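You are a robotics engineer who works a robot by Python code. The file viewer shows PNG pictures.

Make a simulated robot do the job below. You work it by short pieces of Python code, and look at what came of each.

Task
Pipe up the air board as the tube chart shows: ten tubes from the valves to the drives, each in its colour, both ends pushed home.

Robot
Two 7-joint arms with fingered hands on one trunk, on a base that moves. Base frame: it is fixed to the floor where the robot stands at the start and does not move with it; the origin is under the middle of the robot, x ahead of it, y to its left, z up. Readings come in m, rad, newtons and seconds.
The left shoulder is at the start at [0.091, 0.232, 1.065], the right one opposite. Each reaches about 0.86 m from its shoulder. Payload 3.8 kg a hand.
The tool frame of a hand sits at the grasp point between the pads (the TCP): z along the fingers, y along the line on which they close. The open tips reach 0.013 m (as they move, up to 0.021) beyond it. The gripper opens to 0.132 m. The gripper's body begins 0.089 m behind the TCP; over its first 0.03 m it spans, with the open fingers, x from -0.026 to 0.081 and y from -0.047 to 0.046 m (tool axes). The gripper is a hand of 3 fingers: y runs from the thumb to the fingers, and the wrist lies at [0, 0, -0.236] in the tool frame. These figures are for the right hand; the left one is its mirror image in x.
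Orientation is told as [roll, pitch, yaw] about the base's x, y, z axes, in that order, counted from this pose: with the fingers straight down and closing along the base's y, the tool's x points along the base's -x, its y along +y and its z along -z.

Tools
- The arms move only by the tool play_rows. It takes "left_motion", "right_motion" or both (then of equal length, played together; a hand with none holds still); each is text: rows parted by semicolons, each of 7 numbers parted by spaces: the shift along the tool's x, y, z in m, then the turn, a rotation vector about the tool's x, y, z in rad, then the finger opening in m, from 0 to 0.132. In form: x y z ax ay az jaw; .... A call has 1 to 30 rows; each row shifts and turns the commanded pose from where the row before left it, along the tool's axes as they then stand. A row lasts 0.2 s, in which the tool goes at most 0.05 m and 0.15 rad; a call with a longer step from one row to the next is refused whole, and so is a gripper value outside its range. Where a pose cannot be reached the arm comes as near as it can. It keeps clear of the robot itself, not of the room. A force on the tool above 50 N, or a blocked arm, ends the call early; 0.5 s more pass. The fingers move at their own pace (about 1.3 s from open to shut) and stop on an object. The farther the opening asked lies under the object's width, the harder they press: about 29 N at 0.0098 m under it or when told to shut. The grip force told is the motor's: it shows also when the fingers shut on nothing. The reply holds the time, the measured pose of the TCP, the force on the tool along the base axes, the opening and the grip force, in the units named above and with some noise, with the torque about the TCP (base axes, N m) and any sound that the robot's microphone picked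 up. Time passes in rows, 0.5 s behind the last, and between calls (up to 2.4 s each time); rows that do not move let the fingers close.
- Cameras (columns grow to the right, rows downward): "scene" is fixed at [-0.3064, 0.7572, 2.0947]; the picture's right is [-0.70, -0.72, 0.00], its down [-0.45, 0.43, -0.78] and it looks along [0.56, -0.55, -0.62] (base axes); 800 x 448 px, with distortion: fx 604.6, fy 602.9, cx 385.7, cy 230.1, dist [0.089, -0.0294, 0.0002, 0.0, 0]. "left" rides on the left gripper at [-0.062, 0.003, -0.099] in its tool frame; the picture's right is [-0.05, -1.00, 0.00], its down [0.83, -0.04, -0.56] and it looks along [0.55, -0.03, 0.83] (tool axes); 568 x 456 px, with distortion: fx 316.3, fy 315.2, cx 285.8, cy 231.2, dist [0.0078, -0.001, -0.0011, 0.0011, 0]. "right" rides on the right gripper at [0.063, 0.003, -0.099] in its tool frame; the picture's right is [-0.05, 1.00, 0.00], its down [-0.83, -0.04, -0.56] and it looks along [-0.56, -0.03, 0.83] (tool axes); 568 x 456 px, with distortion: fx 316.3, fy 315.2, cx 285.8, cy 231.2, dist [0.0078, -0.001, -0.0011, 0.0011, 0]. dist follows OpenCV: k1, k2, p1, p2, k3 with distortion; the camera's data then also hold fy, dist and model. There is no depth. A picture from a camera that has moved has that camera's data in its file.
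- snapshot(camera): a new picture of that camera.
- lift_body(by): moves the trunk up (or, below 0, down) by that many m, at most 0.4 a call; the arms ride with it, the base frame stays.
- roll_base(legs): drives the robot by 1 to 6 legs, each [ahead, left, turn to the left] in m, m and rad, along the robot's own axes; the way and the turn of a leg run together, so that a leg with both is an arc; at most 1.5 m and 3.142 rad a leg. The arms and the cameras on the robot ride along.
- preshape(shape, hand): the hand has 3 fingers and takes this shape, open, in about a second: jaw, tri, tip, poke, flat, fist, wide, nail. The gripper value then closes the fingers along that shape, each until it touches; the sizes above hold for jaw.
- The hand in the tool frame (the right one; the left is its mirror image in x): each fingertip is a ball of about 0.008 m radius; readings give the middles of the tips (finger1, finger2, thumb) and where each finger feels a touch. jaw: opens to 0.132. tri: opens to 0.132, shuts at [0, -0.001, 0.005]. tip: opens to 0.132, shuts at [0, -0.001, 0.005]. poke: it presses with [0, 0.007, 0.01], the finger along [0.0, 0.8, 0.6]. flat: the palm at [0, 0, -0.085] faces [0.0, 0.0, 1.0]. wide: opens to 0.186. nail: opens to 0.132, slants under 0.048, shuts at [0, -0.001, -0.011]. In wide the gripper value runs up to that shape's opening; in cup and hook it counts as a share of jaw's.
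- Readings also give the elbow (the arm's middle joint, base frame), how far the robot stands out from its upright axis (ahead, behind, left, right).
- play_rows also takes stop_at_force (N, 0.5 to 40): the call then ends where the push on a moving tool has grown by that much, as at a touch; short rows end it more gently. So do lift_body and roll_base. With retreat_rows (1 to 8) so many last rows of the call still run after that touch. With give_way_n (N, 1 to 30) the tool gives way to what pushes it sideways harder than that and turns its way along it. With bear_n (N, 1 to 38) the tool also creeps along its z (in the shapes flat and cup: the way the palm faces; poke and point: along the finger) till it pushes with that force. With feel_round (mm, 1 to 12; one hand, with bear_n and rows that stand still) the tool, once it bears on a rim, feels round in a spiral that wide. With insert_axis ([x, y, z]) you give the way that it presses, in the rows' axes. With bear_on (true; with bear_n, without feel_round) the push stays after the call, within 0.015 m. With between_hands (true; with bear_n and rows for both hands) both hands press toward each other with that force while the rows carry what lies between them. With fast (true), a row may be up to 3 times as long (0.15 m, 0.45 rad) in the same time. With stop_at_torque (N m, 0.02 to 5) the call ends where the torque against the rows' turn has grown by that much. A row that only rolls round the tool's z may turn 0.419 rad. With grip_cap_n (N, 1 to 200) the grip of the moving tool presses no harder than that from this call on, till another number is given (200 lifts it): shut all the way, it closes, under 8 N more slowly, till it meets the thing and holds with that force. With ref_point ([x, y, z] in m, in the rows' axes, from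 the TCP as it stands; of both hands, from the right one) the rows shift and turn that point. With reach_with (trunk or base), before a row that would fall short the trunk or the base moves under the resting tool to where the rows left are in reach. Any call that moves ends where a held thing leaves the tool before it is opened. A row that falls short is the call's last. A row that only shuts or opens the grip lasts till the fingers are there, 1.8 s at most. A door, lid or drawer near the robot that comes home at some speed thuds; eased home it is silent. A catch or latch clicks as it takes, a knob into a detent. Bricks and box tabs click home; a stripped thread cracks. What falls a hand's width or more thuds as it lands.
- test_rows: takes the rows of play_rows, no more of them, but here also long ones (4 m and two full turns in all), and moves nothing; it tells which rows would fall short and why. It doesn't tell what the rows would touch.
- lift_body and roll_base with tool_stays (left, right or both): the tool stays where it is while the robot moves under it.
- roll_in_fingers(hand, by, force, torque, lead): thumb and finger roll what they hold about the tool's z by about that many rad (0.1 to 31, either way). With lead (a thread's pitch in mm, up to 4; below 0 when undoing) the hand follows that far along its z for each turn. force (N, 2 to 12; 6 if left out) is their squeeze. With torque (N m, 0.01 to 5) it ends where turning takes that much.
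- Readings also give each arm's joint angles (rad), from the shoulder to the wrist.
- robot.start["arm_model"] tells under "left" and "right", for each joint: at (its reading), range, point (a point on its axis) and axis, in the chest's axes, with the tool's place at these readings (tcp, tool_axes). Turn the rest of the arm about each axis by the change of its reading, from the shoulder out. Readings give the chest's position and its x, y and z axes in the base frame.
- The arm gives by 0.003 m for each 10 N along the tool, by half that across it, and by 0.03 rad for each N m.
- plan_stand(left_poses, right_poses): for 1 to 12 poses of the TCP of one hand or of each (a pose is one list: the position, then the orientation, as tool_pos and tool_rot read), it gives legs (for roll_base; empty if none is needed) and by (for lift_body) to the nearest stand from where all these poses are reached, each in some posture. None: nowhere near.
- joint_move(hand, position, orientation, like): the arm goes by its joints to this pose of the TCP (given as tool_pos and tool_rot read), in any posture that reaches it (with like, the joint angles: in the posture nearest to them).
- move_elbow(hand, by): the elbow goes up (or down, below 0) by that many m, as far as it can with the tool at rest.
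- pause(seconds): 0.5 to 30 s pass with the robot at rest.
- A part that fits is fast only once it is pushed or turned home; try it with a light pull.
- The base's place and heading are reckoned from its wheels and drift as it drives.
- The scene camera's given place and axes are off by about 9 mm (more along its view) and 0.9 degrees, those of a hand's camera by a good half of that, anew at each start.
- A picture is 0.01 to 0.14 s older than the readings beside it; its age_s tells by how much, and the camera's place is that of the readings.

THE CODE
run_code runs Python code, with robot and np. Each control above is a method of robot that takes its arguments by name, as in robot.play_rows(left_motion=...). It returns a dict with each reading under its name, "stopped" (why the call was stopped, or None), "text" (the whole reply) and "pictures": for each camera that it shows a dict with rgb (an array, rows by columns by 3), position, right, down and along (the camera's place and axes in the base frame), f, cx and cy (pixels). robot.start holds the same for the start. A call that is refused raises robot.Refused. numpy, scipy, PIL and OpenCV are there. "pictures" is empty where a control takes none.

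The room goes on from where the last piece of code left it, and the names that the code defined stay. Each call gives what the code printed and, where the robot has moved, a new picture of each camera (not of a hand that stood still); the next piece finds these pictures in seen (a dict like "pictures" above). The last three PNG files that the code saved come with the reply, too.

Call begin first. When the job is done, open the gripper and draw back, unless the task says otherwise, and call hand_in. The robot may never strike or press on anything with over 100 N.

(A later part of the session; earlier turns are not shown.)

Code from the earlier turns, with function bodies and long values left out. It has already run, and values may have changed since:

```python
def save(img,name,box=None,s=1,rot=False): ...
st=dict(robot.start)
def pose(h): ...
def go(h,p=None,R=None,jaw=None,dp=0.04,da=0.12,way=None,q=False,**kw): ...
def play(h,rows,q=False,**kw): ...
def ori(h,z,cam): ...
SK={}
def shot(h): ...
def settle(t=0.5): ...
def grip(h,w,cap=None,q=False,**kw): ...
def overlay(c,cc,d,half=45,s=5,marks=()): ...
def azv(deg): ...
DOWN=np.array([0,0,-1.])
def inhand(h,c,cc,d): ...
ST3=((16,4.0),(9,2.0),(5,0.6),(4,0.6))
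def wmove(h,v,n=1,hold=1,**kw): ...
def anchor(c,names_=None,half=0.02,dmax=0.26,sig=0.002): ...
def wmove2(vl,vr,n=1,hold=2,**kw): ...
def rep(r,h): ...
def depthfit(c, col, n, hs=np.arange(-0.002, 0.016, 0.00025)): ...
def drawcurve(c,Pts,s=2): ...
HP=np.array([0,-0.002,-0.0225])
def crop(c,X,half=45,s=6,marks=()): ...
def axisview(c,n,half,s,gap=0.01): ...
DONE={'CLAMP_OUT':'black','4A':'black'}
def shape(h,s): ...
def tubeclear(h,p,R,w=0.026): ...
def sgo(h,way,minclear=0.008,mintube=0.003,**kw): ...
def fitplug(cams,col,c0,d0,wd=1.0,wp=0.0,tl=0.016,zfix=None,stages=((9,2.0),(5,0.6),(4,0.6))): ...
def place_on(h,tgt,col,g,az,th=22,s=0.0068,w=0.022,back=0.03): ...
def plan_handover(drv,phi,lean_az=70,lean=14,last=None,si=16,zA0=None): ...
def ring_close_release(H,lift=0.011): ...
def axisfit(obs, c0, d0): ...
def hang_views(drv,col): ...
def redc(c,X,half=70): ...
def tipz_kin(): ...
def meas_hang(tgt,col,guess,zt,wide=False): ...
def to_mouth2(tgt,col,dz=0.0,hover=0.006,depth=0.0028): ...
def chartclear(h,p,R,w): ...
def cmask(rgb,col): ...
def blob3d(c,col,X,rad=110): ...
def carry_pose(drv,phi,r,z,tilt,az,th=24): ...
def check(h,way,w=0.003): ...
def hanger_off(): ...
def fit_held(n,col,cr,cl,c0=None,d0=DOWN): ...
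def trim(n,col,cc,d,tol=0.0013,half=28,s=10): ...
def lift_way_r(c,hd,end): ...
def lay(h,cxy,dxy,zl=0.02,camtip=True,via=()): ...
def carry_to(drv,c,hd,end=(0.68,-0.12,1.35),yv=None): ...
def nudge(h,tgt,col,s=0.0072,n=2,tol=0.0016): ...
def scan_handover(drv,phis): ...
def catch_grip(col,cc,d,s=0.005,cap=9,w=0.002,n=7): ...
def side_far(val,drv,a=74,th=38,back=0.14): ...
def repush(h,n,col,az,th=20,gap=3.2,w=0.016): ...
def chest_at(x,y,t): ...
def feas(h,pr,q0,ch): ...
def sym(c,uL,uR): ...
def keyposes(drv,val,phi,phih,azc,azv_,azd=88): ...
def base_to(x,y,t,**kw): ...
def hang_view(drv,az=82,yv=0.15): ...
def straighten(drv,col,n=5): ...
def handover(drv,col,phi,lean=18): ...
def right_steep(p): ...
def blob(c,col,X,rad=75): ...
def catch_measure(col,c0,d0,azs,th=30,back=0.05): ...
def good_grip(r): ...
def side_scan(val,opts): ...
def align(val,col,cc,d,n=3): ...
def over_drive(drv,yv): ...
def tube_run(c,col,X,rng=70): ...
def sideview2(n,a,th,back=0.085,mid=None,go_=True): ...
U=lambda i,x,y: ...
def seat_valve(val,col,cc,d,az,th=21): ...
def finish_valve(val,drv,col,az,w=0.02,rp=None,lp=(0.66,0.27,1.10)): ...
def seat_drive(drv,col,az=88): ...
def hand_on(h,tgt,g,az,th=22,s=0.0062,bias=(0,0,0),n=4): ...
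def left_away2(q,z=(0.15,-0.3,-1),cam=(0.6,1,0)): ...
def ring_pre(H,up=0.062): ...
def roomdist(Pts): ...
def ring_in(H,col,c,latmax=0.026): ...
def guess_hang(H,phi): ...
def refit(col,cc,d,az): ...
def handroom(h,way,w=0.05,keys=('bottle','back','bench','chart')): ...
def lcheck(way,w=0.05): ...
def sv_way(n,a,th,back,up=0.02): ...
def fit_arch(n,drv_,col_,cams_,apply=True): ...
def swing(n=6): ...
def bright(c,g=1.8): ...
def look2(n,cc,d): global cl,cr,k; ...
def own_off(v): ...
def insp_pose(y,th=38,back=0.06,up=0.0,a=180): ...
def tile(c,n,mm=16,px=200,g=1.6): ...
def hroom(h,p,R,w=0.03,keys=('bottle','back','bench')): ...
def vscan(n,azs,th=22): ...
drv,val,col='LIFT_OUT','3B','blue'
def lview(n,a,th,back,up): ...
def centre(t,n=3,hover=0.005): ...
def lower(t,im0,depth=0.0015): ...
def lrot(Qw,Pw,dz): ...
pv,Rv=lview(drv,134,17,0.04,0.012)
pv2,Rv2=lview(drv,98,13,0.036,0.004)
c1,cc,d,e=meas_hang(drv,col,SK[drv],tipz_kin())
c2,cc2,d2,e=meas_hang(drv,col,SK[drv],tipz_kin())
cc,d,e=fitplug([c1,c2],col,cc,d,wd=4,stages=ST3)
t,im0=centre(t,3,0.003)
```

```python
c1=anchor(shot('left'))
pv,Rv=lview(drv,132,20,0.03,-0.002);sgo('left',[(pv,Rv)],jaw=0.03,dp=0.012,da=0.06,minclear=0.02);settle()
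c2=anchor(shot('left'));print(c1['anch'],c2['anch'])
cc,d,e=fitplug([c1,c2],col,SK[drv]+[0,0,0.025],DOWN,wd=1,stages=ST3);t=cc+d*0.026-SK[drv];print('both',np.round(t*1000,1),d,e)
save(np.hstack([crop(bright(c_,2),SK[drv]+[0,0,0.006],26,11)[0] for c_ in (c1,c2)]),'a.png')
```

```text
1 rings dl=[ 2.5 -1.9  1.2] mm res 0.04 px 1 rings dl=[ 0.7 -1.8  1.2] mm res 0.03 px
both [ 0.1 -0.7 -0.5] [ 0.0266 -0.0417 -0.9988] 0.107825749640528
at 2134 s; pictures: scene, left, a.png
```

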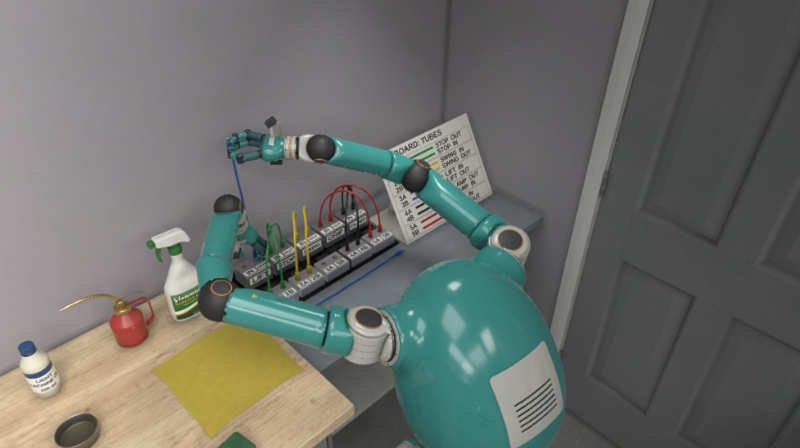

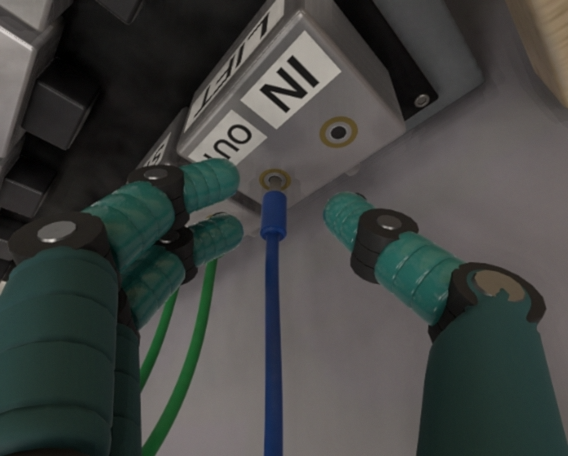

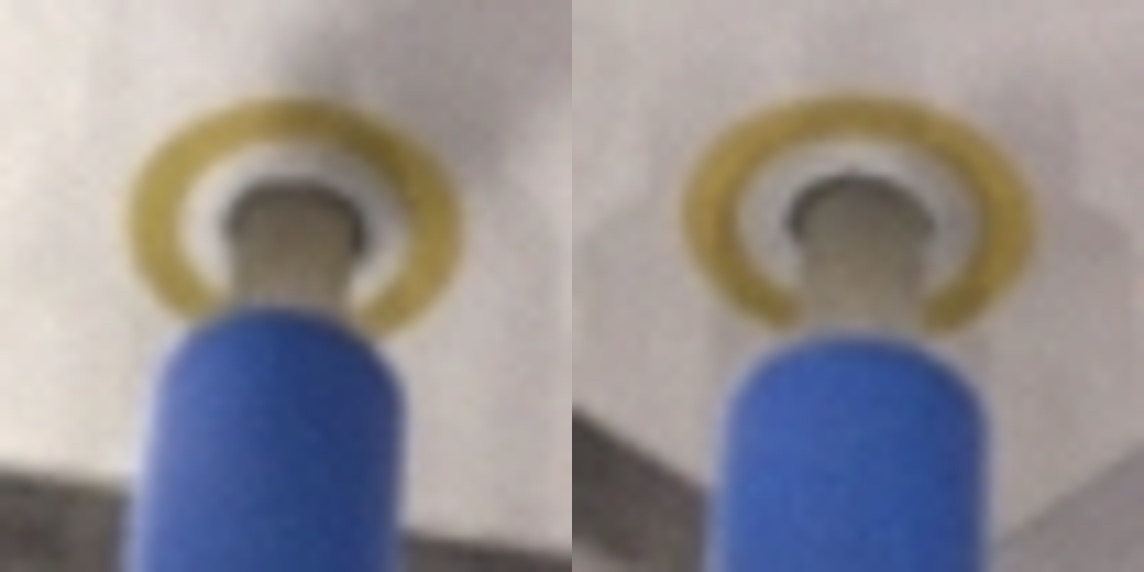

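```python
az=122
im,g=place_on('left',drv,col,13.8,az,s=0.0062,back=0.022)
c=hand_on('left',drv,13.8,az);im0=axisview(bright(c),drv,55,5,0.0138)
r=grip('left',0.002,cap=10,q=True);r=grip('left',0.002,q=True);rep(r,'left');print(r['left_fingertips'])
c=anchor(shot('left'));g,c2,d2=depthfit(c,col,drv);print(g,d2,c['anch'])
save(np.hstack([im0,axisview(bright(c),drv,55,5,0.0138)]),'a.png')
```

```text
hand error [ 0.3 -0.9 -0.5] gap 13.9 [-0.004   0.0315 -0.9995] 1 rings dl=[ 1.6 -3.1  1.8] mm res 0.04 px
 hand error [ 0.3 -0.9 -0.5] 1 rings dl=[ 1.6 -3.1  1.8] mm res 0.04 px
  p [0.9468 0.1166 0.9443] F [-0.97, 0.19, -0.29] w 0.0025 g 7.2   [[-0.0083, 0.0098, 0.0058], [0.0049, 0.0052, 0.0006], [-0.0019, -0.0012, 0.0036]]
[[-0.012, 0.014, 0.0049], [0.0125, 0.0041, 0.0027], [-0.0004, -0.0078, 0.0037]]
15.949076970452076 [ 0.1007  0.0118 -0.9948] 1 rings dl=[ 1.5 -3.1  1.7] mm res 0.04 px
at 2143 s; pictures: scene, left, a.png
```

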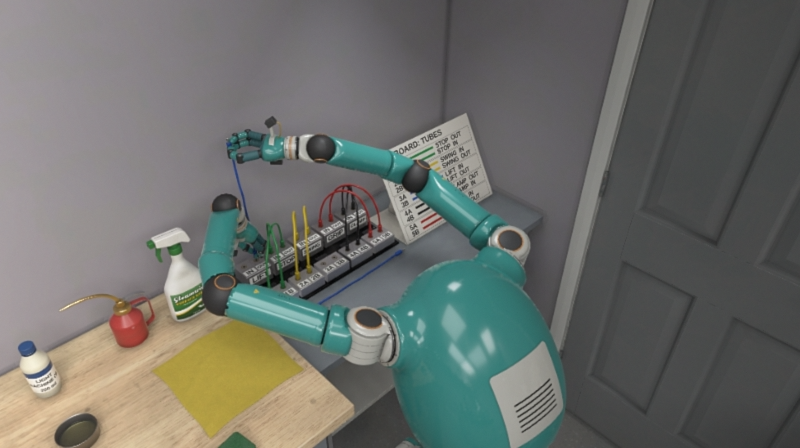

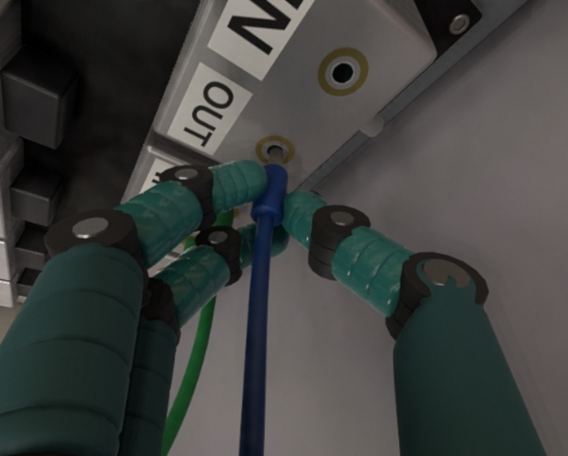

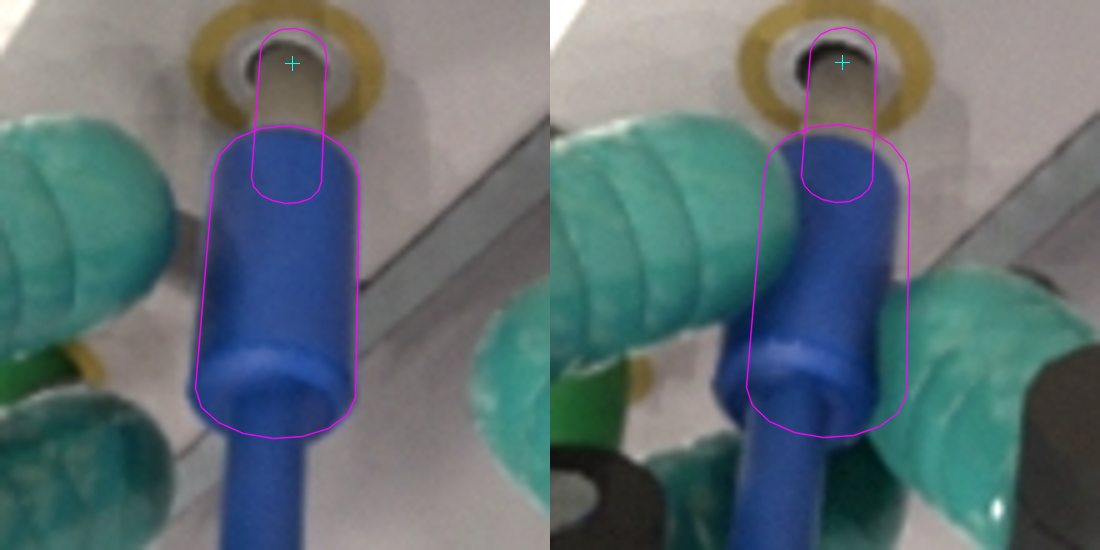

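```python
play('left',[[0,0,0,0,0,0,w] for w in (0.006,0.012,0.018,0.022,0.022)],q=True);settle()
b=azv(az)*0.0018+azv(az-90)*0.0005+[0,0,-0.0008]
c=hand_on('left',drv,13.8,az,bias=b);g,c2,d2=depthfit(c,col,drv);print(g,d2)
cc,d,e=fitplug([c],col,c2,d2,wp=0.2,wd=1);print(inhand('left',c,cc-d*0.0062,d),np.round((cc+d*0.026-SK[drv])*1000,1))
save(axisview(bright(c),drv,55,6,0.0138),'a.png')
```

```text
hand error [ 0.6 -2.6  0.2] 1 rings dl=[ 1.6 -3.1  1.8] mm res 0.04 px
 hand error [0.6 0.4 0.1] 1 rings dl=[ 2.1 -3.   2.1] mm res 0.02 px
13.088519419036317 [-0.0219  0.0346 -0.9992]
(array([0.0053, 0.0039, 0.0099]), array([-0.4566, -0.0174,  0.8895])) [ 1.6 -1.6 -4.6]
at 2146 s; pictures: scene, left, a.png
```

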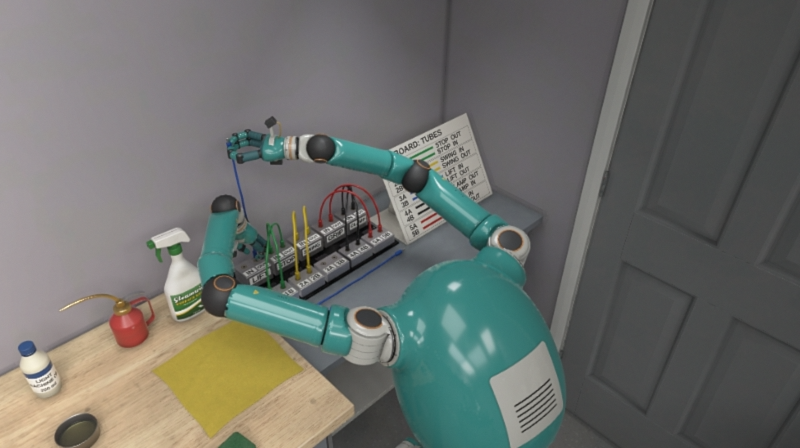

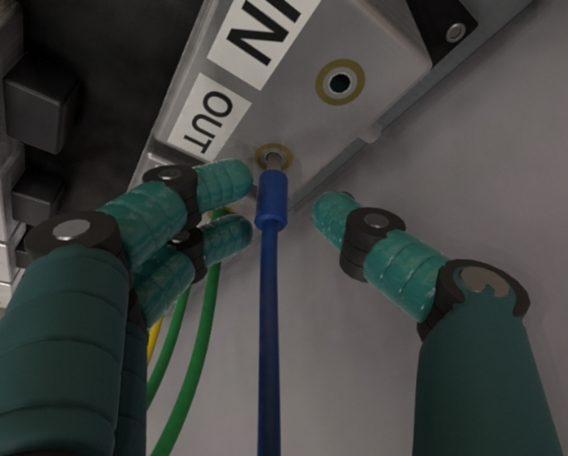

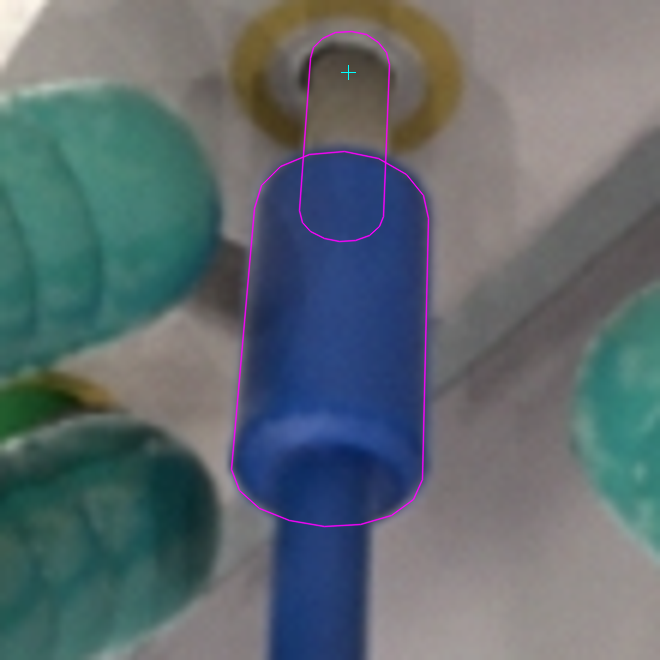

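```python
r=grip('left',0.002,cap=10,q=True);r=grip('left',0.002,q=True);rep(r,'left');print(r['left_fingertips'])
c=anchor(shot('left'));g,c2,d2=depthfit(c,col,drv);print(g,d2,c['anch'])
save(axisview(bright(c),drv,55,6,0.0134),'a.png')
```

```text
p [0.9454 0.1195 0.9451] F [-1.18, -0.02, 0.67] w 0.0027 g 9.9   [[-0.0076, 0.0073, 0.0118], [0.0066, 0.0066, 0.003], [0.001, -0.0032, 0.0038]]
[[-0.012, 0.009, 0.0054], [0.0125, 0.0103, 0.0053], [-0.0004, -0.0087, 0.0034]]
14.149172002007148 [ 0.0041  0.0314 -0.9995] 1 rings dl=[ 2.1 -2.9  2.1] mm res 0.02 px
at 2148 s; pictures: scene, left, a.png
```

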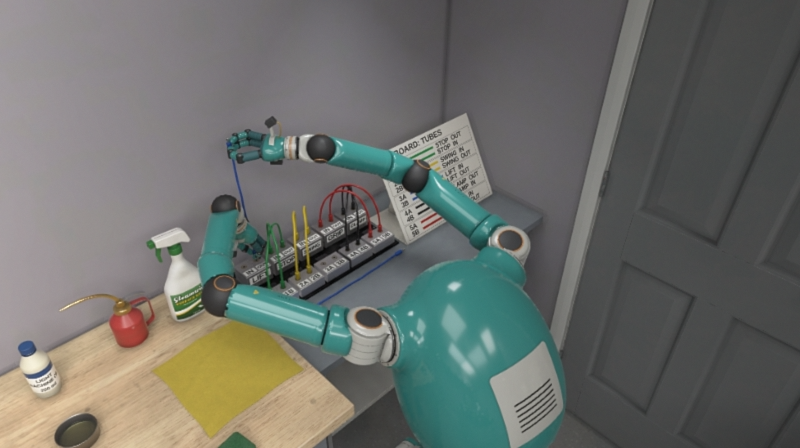

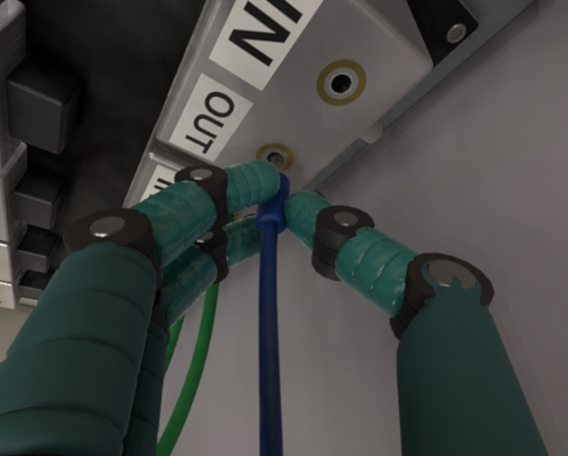

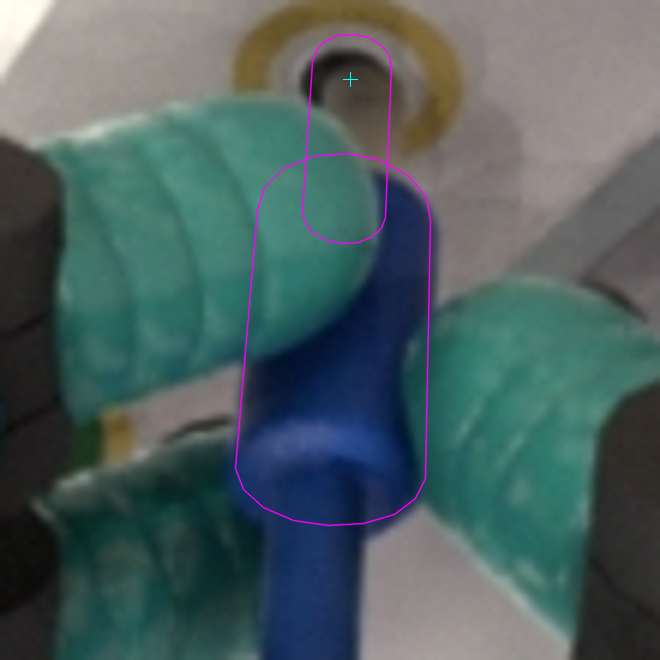

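```python
z0=pose('left')[0][2];lat=np.array([-0.0009,0.0002])
for i in range(2):
    r=wmove2([lat[0],lat[1],-0.003],[0,0,-0.003],1,2);F=np.array(r['left_mean force']);print('%.1f'%((r['left_tool_pos'][2]-z0)*1000),F);lat=np.clip(F[:2]*0.0002,-0.0004,0.0004)
c=anchor(shot('left'));g,c2,d2=depthfit(c,col,drv);print(g,d2,c['anch'],r['left_fingertips'])
save(axisview(bright(c),drv,55,6,g*1e-3),'a.png')
```

```text
-0.4 [-1.59  0.05  3.04]
-4.1 [-2.5   0.48  2.94]
11.958648277075888 [ 0.0837  0.0021 -0.9965] 1 rings dl=[ 2.1 -2.5  2.1] mm res 0.04 px [[-0.012, 0.009, 0.0054], [0.0125, 0.0103, 0.0053], [-0.0006, -0.0097, 0.0033]]
at 2150 s; pictures: scene, right, left, a.png
```

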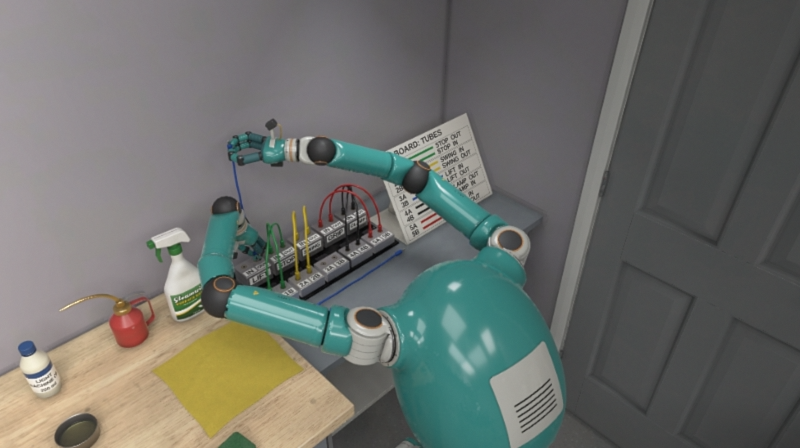

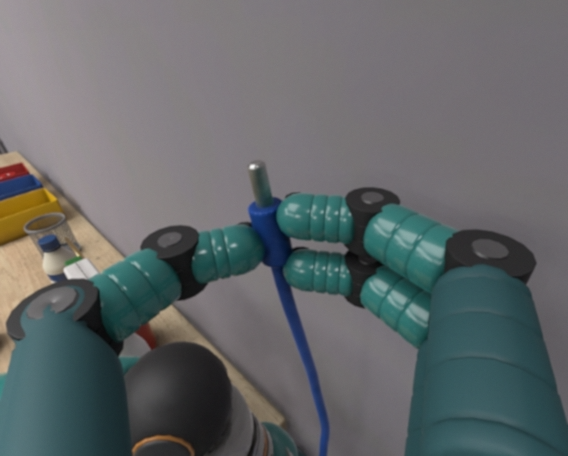

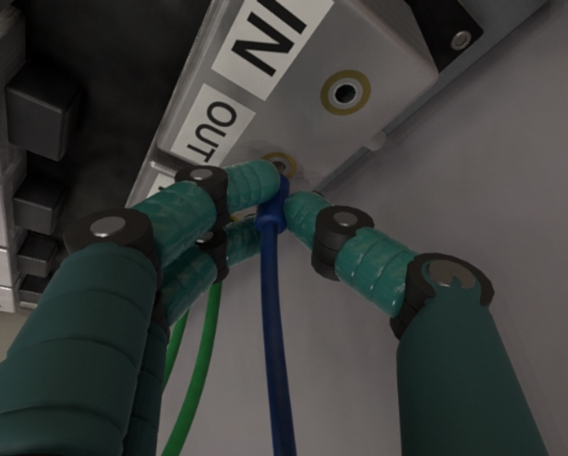

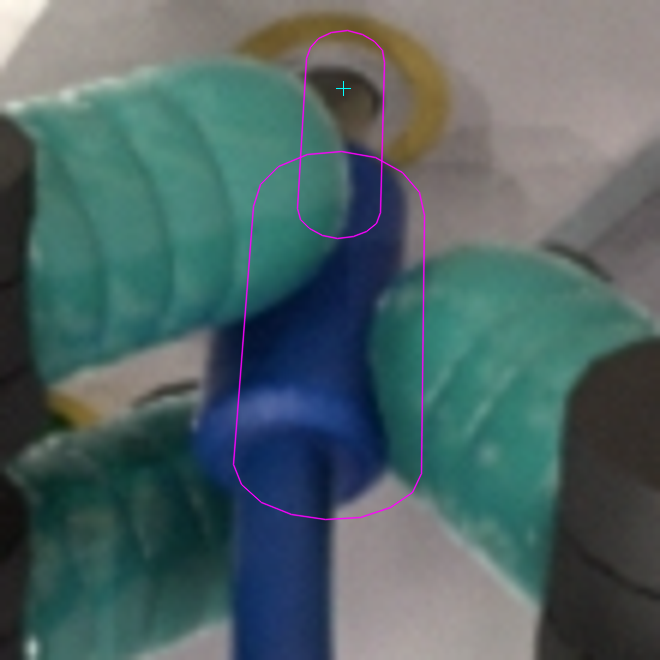

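```python
wmove('left',azv(az-90)*0.0012,1,2)
def push2(h,fmax=17,nmax=12,follow=0.0,gain=0.00008):
    snapd=False;lat=np.zeros(2);z0=pose(h)[0][2];out=[];fl=0
    for i in range(nmax):
        if fl<follow: r=wmove2([lat[0],lat[1],-0.003],[0,0,-0.003],1,2);fl+=0.003
        else: r=wmove(h,[lat[0],lat[1],-0.003],1,2)
        F=np.array(r[h+'_mean force']);lat=np.clip(F[:2]*gain,-0.0003,0.0003)*(np.abs(F[:2])>1.5)
        if r.get('heard'): snapd=True
        out.append('%.0f:%.0fN%s'%((r[h+'_tool_pos'][2]-z0)*1000,F[2],' '+r['heard'] if r.get('heard') else ''))
        if r['stopped'] or r[h+'_grip_width']>0.007 or F[2]>(fmax+1 if snapd else fmax+4): break
    print(' push',', '.join(out),'| side',np.round(F[:2],1),'w %.1f'%(r[h+'_grip_width']*1000))
    wmove(h,[0,0,F[2]*0.00065],3,2);return snapd
sn=push2('left',follow=0.009)
c=anchor(shot('left'));print(depthfit(c,col,drv),st['left_fingertips']);save(axisview(bright(c),drv,55,6,0.0),'a.png');rep(st,'right')
```

```text
push -2:6N, -5:8N, -5:11N, -7:13N, -8:15N, -11:14N snap, -11:17N, -12:20N | side [-2.  -0.1] w 4.5
(np.float64(0.8346572842614144), array([0.9473, 0.1104, 0.9232]), array([-0.004 ,  0.0479, -0.9988])) [[-0.0122, 0.008, 0.0045], [0.0123, 0.0111, 0.0044], [0.0004, -0.0089, 0.0035]]
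  p [0.9437 0.1342 1.287 ] F [-0.4, 0.9, 0.5] w 0.0046 g 6.0   None
at 2158 s; pictures: scene, right, left, a.png
```

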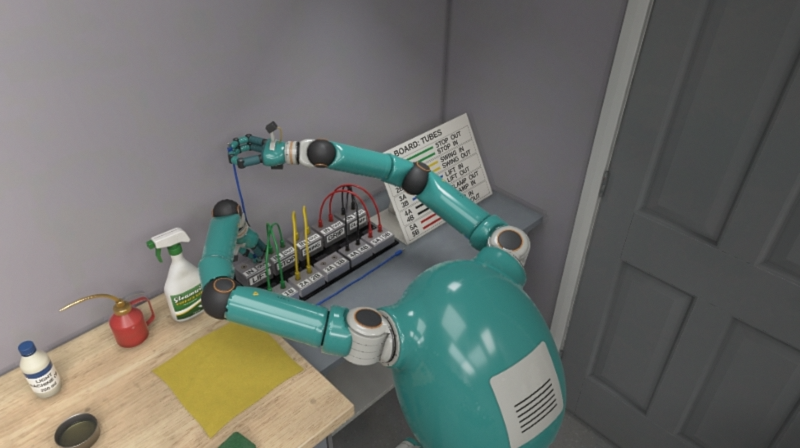

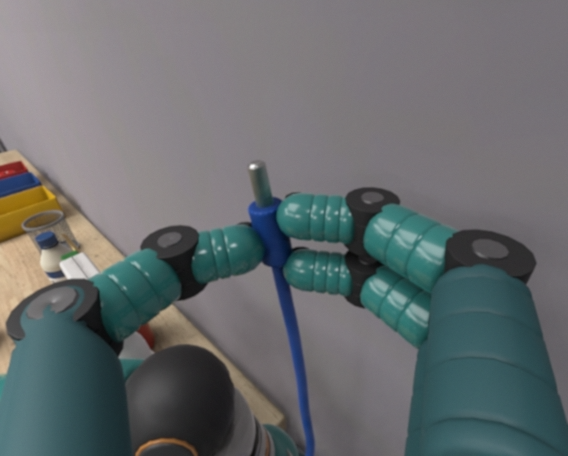

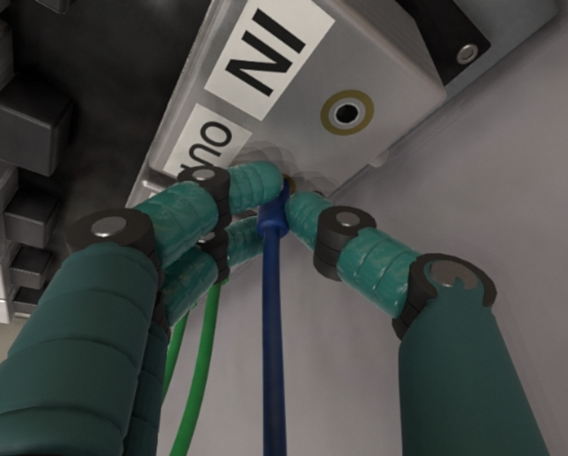

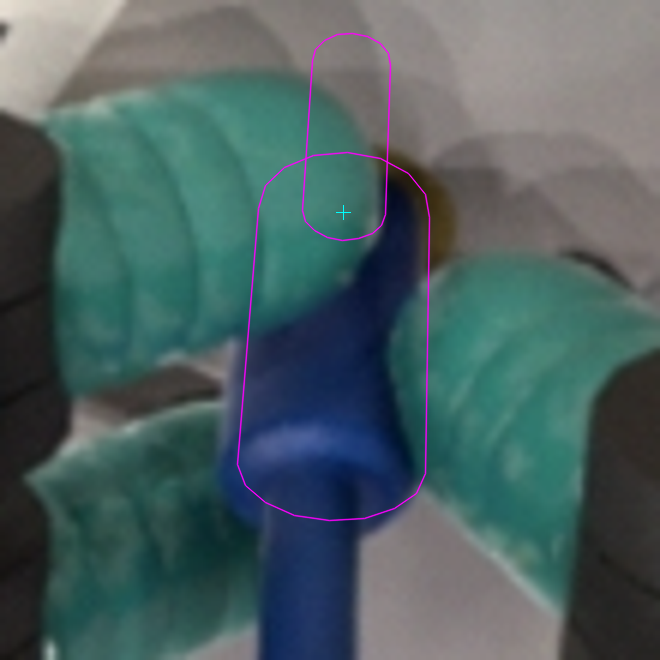

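```python
r=play('left',[[0,0,0,0,0,0,w] for w in (0.006,0.010,0.015,0.02,0.024,0.024,0.024)],q=True);print(r.get('left_touch'),r['left_mean force'])
c1=anchor(shot('left'))
if r.get('left_touch') is None:
    p,R=pose('left');go('left',p+azv(az)*0.03+[0,0,0.010],R,dp=0.01,q=True);settle();c=anchor(shot('left'));print(depthfit(c,col,drv));DONE[drv]=col
    save(np.hstack([crop(bright(c_,2),SK[drv]+[0,0,0.008],40,7)[0] for c_ in (c1,c)]),'a.png')
```

```text
[[-0.016, 0.0225, 0.0152], None, None] [0.04, 0.13, 3.51]
at 2161 s; pictures: scene, right, left
```

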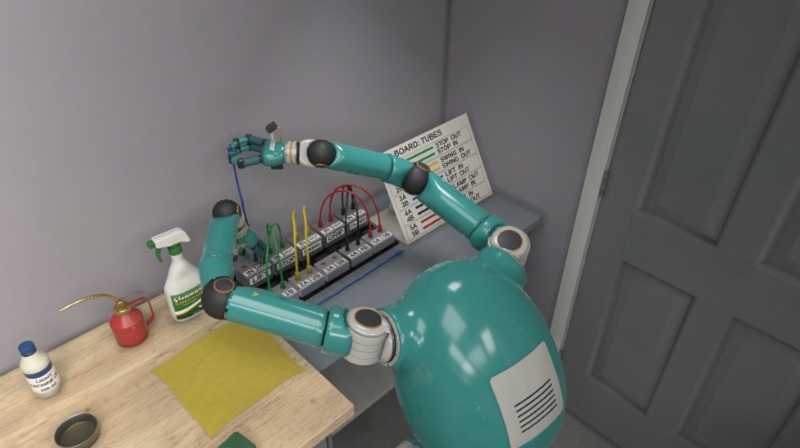

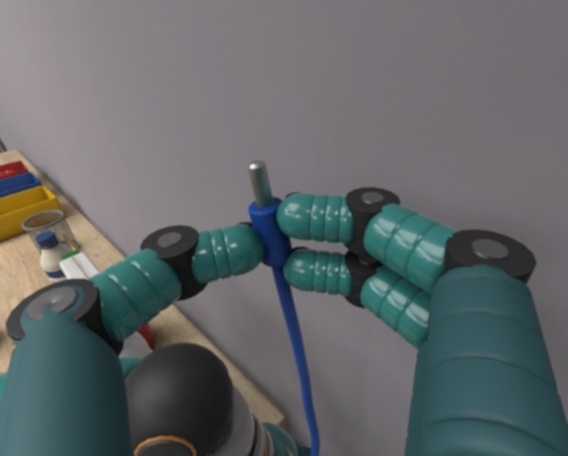

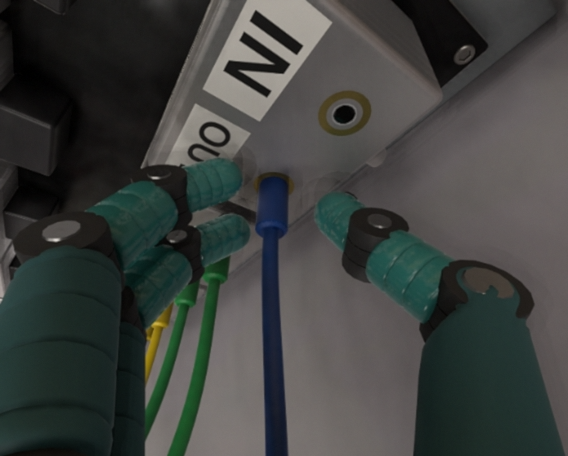

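```python
wmove('left',[0,0,0.006],2,1);settle();c1=anchor(shot('left'))
p,R=pose('left');go('left',p+azv(az)*0.03+[0,0,0.004],R,dp=0.01,q=True);settle();c=anchor(shot('left'));print(depthfit(c1,col,drv),depthfit(c,col,drv));DONE[drv]=col
save(np.hstack([crop(bright(c_,2),SK[drv]+[0,0,0.008],40,7)[0] for c_ in (c1,c)]),'a.png')
```

```text
(np.float64(1.0088063117539434), array([0.9476, 0.1102, 0.9233]), array([-0.0183,  0.0611, -0.998 ])) (np.float64(1.4926739704099923), array([0.9473, 0.1107, 0.9238]), array([-0.0012,  0.0341, -0.9994]))
at 2164 s; pictures: scene, right, left, a.png
```

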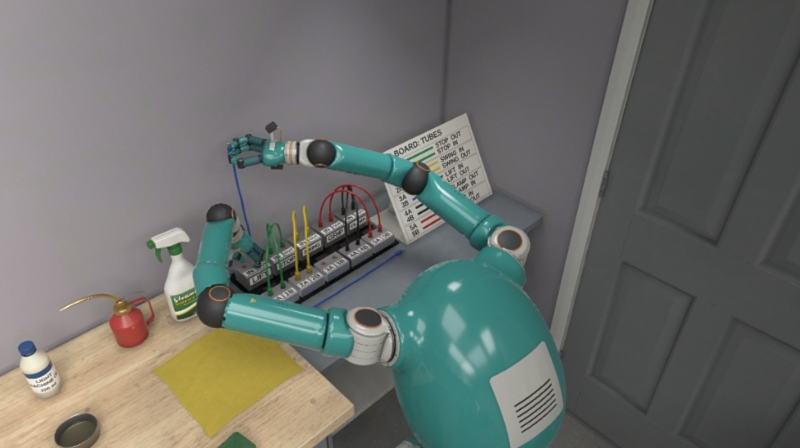

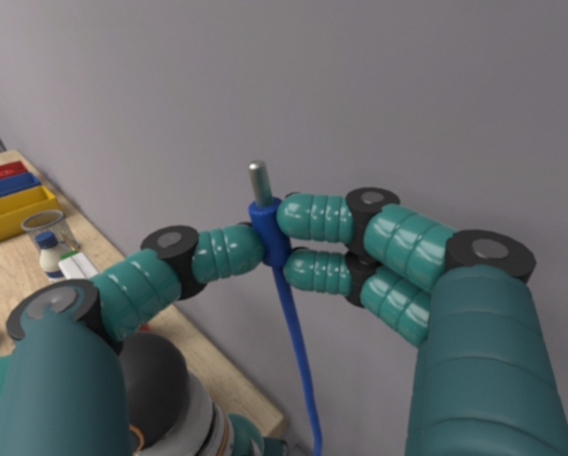

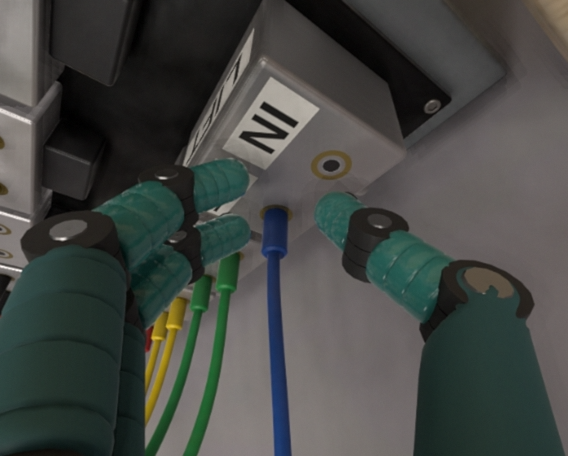

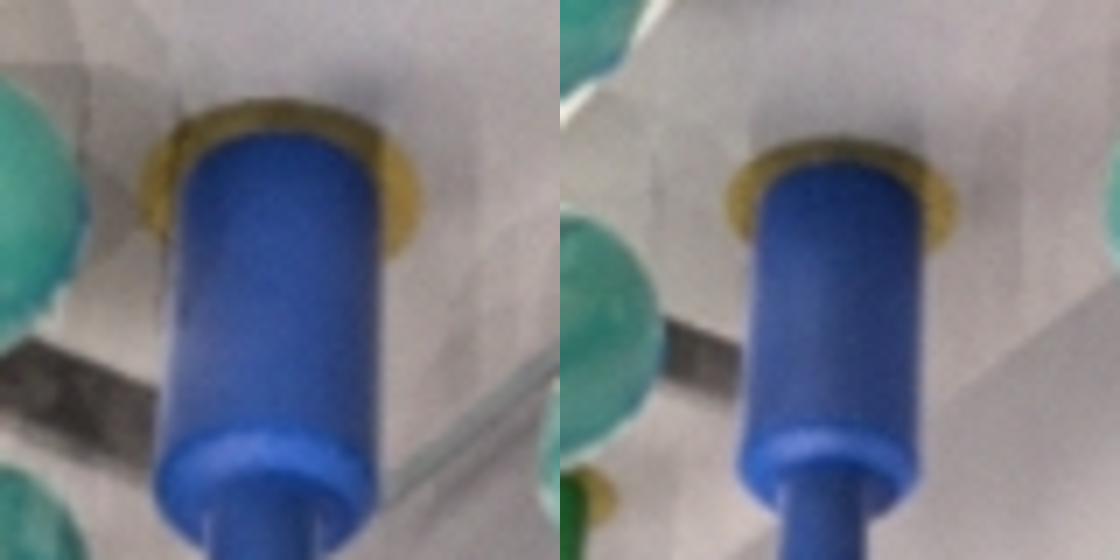

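```python
p,R=pose('left')
for q,z,cam in (((0.925,0.19,1.17),(0.12,-0.2,-1),(0.6,1,0)),((0.925,0.185,1.16),(0.15,-0.25,-1),(0.6,1,0)),((0.925,0.185,1.15),(0.15,-0.2,-1),(0.3,1,0))):
    way=[(p+[-0.005,0.006,0.06],ori('left',[0.17,-0.2,-1],azv(122))),(np.array([0.915,0.165,1.10]),ori('left',[0.17,-0.2,-1],azv(100))),(np.array(q),ori('left',z,cam))];lcheck(way,0.04)
```

```text
m 0.04 e 0.000 arm 0.031 cam-bottle hand (0.034, 'bottle') tubes 0.012 every row is in reach
m 0.10 e 0.000 arm 0.031 cam-bottle hand (0.034, 'bottle') tubes 0.012 every row is in reach
m 0.11 e 0.000 arm 0.031 cam-bottle hand (0.034, 'bottle') tubes 0.012 every row is in reach
at 2164 s; pictures: scene
```

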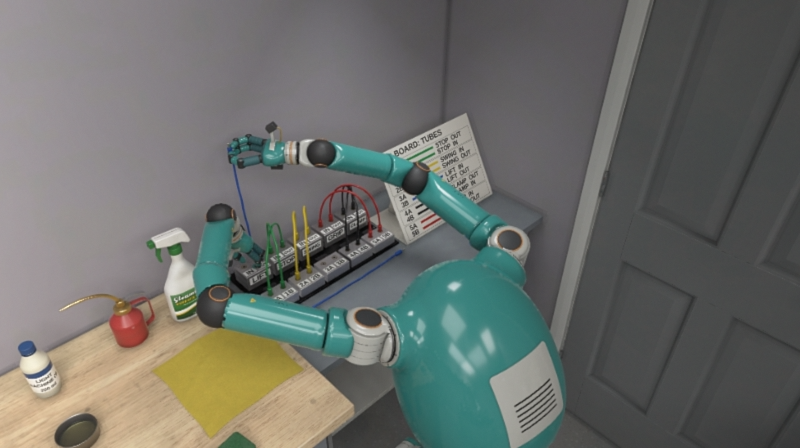

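```python
way=[(p+[-0.005,0.006,0.06],ori('left',[0.17,-0.2,-1],azv(122))),(np.array([0.915,0.17,1.10]),ori('left',[0.17,-0.2,-1],azv(100))),(np.array((0.925,0.19,1.155)),ori('left',(0.15,-0.22,-1),(0.5,1,0)))];lcheck(way,0.04)
sgo('left',way,jaw=0.04,minclear=0.02,dp=0.02);settle()
scan_handover(drv,(135,142,150,158,166))
for ph in (142,150,158):
    H=plan_handover(drv,ph,lean=18);print(ph,end=' ');lcheck([(H['pr']-H['Rh'][:,2]*0.062+[0.005,0.04,0],ori('left',H['Rh'][:,2]+[0,-0.08,0],[1,0,0])),(H['pr']-H['Rh'][:,2]*0.062,H['Rh']),(H['pr'],H['Rh'])],0.045)
```

```text
m 0.11 e 0.000 arm 0.026 cam-bottle hand (0.029, 'bottle') tubes 0.012 every row is in reach
track right margin 0.50 err 0.0000 clear 0.065 cam-bench [ 2.16  0.12 -1.41  1.52 -0.05 -1.    0.95] [ 0.67 -0.19  1.06]
135 right hand would fall short: row 6, 7, 8 (row 6: the arm would meet the other arm; short by 0.063 m  (np.float64(0.06541724384958118), '1A at z0.98 toolz -56') (np.float64(0.022145837081301013), '1A at z1.04 toolz 4')
track right margin 0.60 err 0.0000 clear 0.067 cam-bench [ 2.1   0.23 -1.39  1.66 -0.08 -0.9   0.92] [ 0.68 -0.23  1.05]
142 every row is in reach (np.float64(0.05593469205645887), '1A at z0.98 toolz -45') (np.float64(0.016205839743622708), '1B at z1.06 toolz 4')
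track right margin 0.70 err 0.0000 clear 0.071 upper-chart [ 2.03  0.35 -1.35  1.79 -0.09 -0.75  0.86] [ 0.69 -0.27  1.04]
150 every row is in reach (np.float64(0.04927480966070644), '1A at z0.98 toolz -45') (np.float64(0.006968548234045877), '1B at z1.06 toolz 4')
track right margin 0.61 err 0.0000 clear 0.057 upper-chart [ 1.93  0.46 -1.27  1.87 -0.03 -0.56  0.74] [ 0.69 -0.31  1.02]
158 every row is in reach (np.float64(0.04933223633042312), '1A at z0.98 toolz -45') (np.float64(-0.0015146291066852327), '1B at z1.06 toolz 4')
track right margin 0.56 err 0.0000 clear 0.056 upper-chart [ 1.84  0.55 -1.2   1.91  0.16 -0.35  0.5 ] [ 0.68 -0.35  1.  ]
166 every row is in reach (np.float64(0.046487788960670684), '1B at z0.99 toolz -45') (np.float64(-0.005389690747467032), '1B at z1.06 toolz 4')
142 m 0.00 e 0.003 arm 0.027 cam-back hand (0.029, 'bottle') tubes 0.016 every row is in reach
150 m 0.01 e 0.000 arm 0.033 cam-back hand (0.035, 'bottle') tubes 0.007 every row is in reach
158 m 0.03 e 0.000 arm 0.037 cam-back hand (0.04, 'back') tubes -0.002 left hand would fall short: row 3 (row 3: the arm would meet the other arm; short by 0.032 m and 0.0 rad; the last pose is in reach with the
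at 2168 s; pictures: scene, left
```

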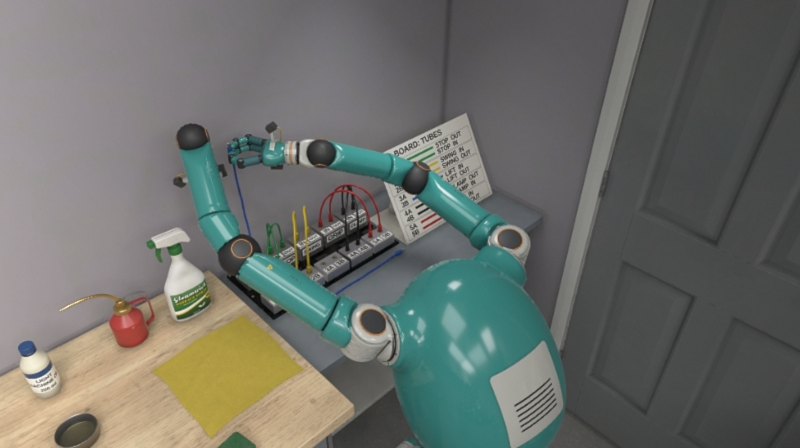

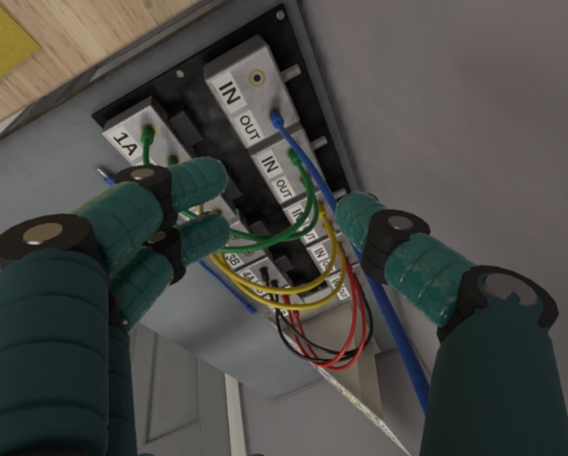

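```python
phi=150;H=plan_handover(drv,phi,lean=16)
r=sgo('right',H['wayA'],dp=0.016,da=0.065);settle();rep(r,'right')
print(handroom('left',[pose('left')],0.132))
H['pre']=H['pr']-H['Rh'][:,2]*0.062
wl=[(H['pre']+[0.005,0.025,0.005],ori('left',H['Rh'][:,2]+[0.05,0,0],azv(15))),(H['pre'],H['Rh'])];lcheck(wl,0.045)
```

```text
p [0.7656 0.23   1.0264] F [0.2, 0.2, 0.4] w 0.0045 g 6.0   [[0.0101, 0.0037, -0.0071], [-0.0083, 0.0044, -0.0052], [0.0021, -0.0057, -0.007]]
(0.022, 'back')
m 0.05 e 0.000 arm 0.040 cam-back hand (0.043, 'back') tubes 0.062 every row is in reach
at 2178 s; pictures: scene, right
```

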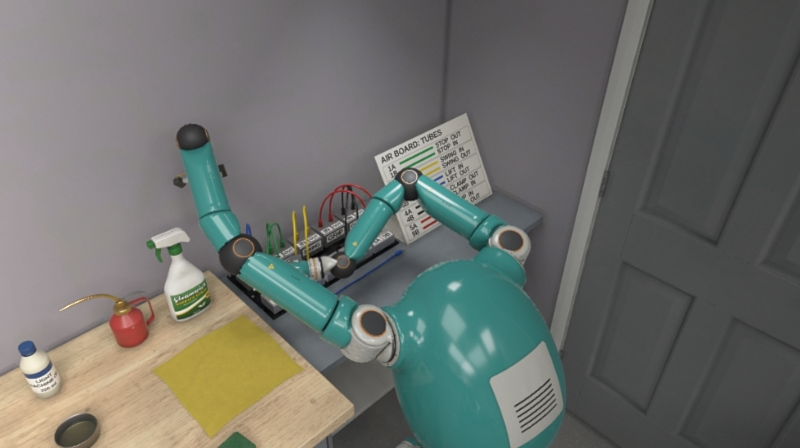

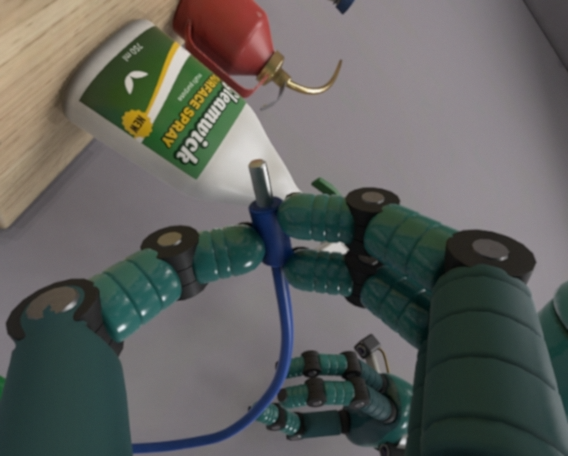

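```python
shape('left','nail')
sgo('left',wl,jaw=0.045);grip('left',0.045,q=True);settle()
c=shot('left');cr=shot('right');save(np.hstack([drawcurve(c,H['W'],1),drawcurve(cr,H['W'],1)]),'a.png');rep(st,'right')
ok=ring_in(H,col,c);print(ok)
```

```text
p [0.7652 0.2285 1.0257] F [-0.1, 0.3, -0.2] w 0.0045 g 6.5   None
lat 0.0046 11 [(11, 273.0), (2, 345.5)] 13.8
track left margin 0.07 err 0.0000 clear 0.047 cam-back [ 2.41  1.21 -1.51  1.11 -0.98  1.79 -1.49] [0.65 0.32 1.19]
lat -0.0005 19 [(19, 284.0)] 20.8
True
at 2185 s; pictures: scene, left, a.png
```

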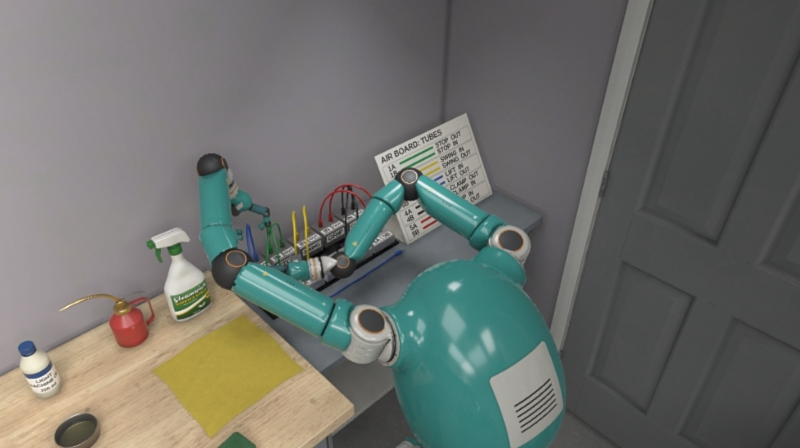

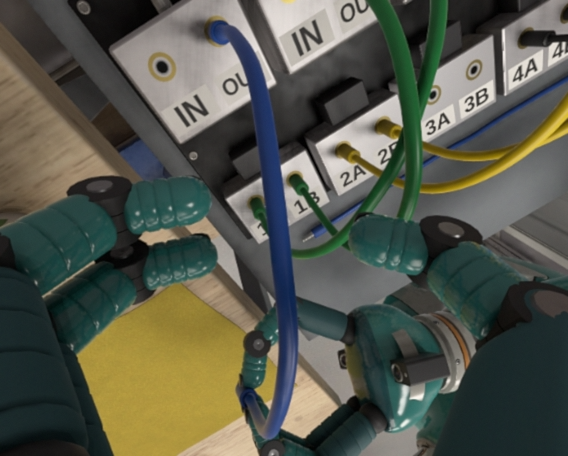

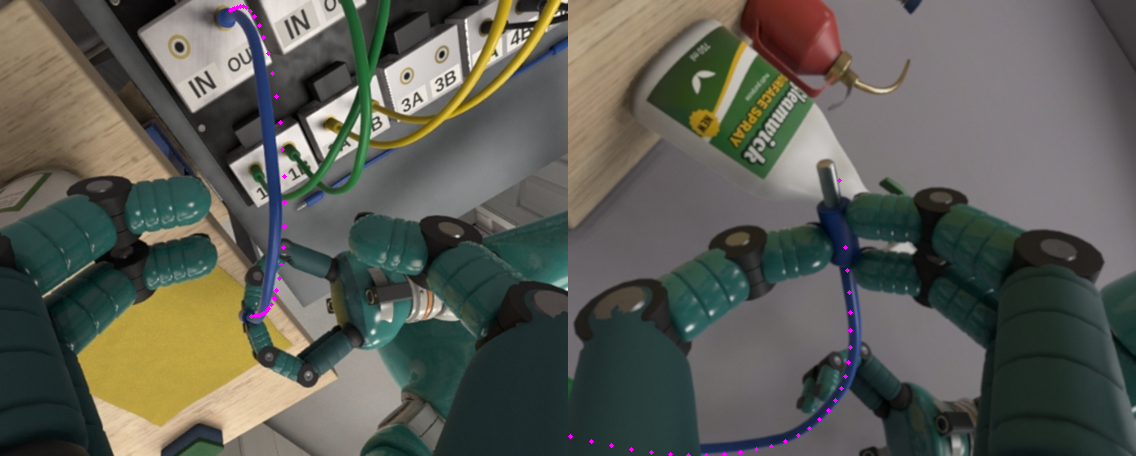

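```python
ring_close_release(H);save(shot('left')['rgb'],'a.png')
print(pose('right')[0],pose('left')[0]+pose('left')[1]@HP-H['O'])
```

```text
ring w 0.0000 None
[0.7381 0.1808 1.0268] [-0.0521  0.0333  0.1532]
at 2195 s; pictures: scene, right, left, a.png
```

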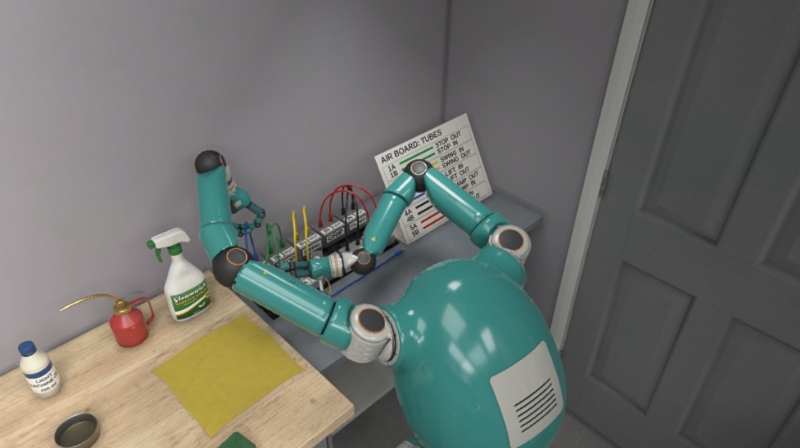

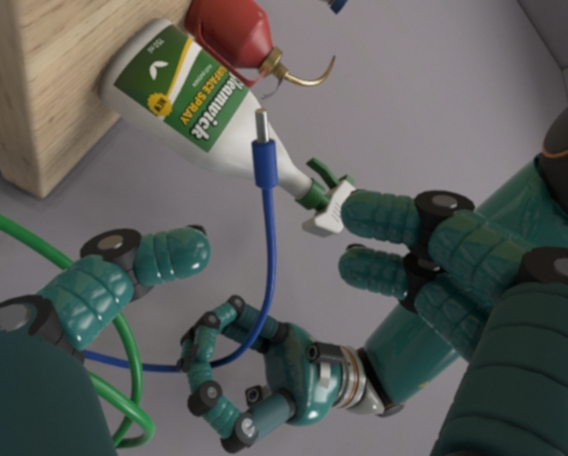

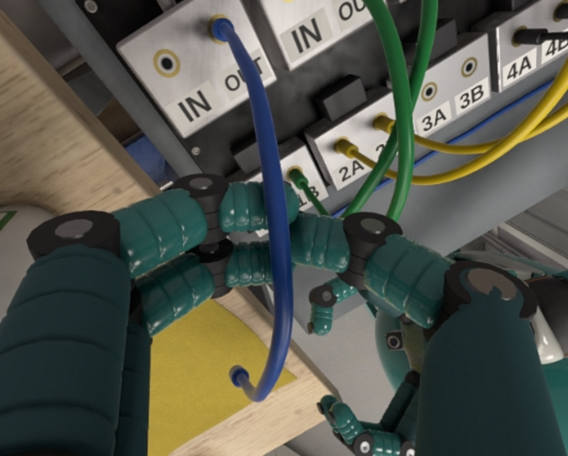

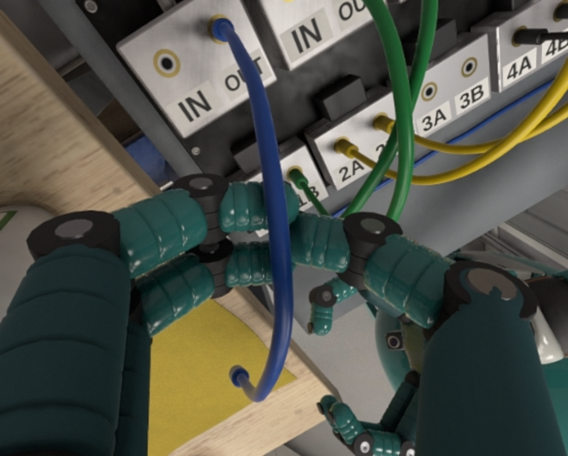

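```python
p,R=pose('right');way=[(p+[-0.03,-0.01,0.01],R),(np.array([0.655,0.05,1.06]),ori('right',[0.4,0.2,-1],azv(195)))];check('right',way,0.045)
sgo('right',way,jaw=0.045);shape('right','jaw');grip('right',0.05,q=True)
def hpose(ph,x,z,lean=28,lean_az=70):
    u=azv(ph);Rh=ori('left',-azv(lean_az)*np.tan(np.radians(lean))+DOWN,-u);return H['O']+u*x+[0,0,z]-Rh@HP,Rh
for z in (0.16,0.168,0.176):
    print(z,[round(tubeclear('left',*hpose(ph,0.085,z),0.0)[0]*1000) for ph in (165,180,190,200,210,220)])
lcheck([hpose(165,0.075,0.168),hpose(185,0.082,0.17),hpose(208,0.088,0.17)],0.0)
```

```text
track right margin 0.30 err 0.0000 clear 0.107 cam-shelf [ 2.6   0.52 -1.15  1.84  1.74 -1.57  0.06] [ 0.64 -0.28  1.24]
 chart (np.float64(0.2998),) tubes (np.float64(0.0669116513724081), '1B at z0.98 toolz -38') every row is in reach
0.16 [18, 6, -4, -4, 1, 7]
0.168 [24, 11, 3, 4, 8, 13]
0.176 [30, 17, 10, 11, 15, 20]
m 0.17 e 0.000 arm 0.049 cam-back hand (0.052, 'back') tubes 0.004 every row is in reach
at 2201 s; pictures: scene, right
```

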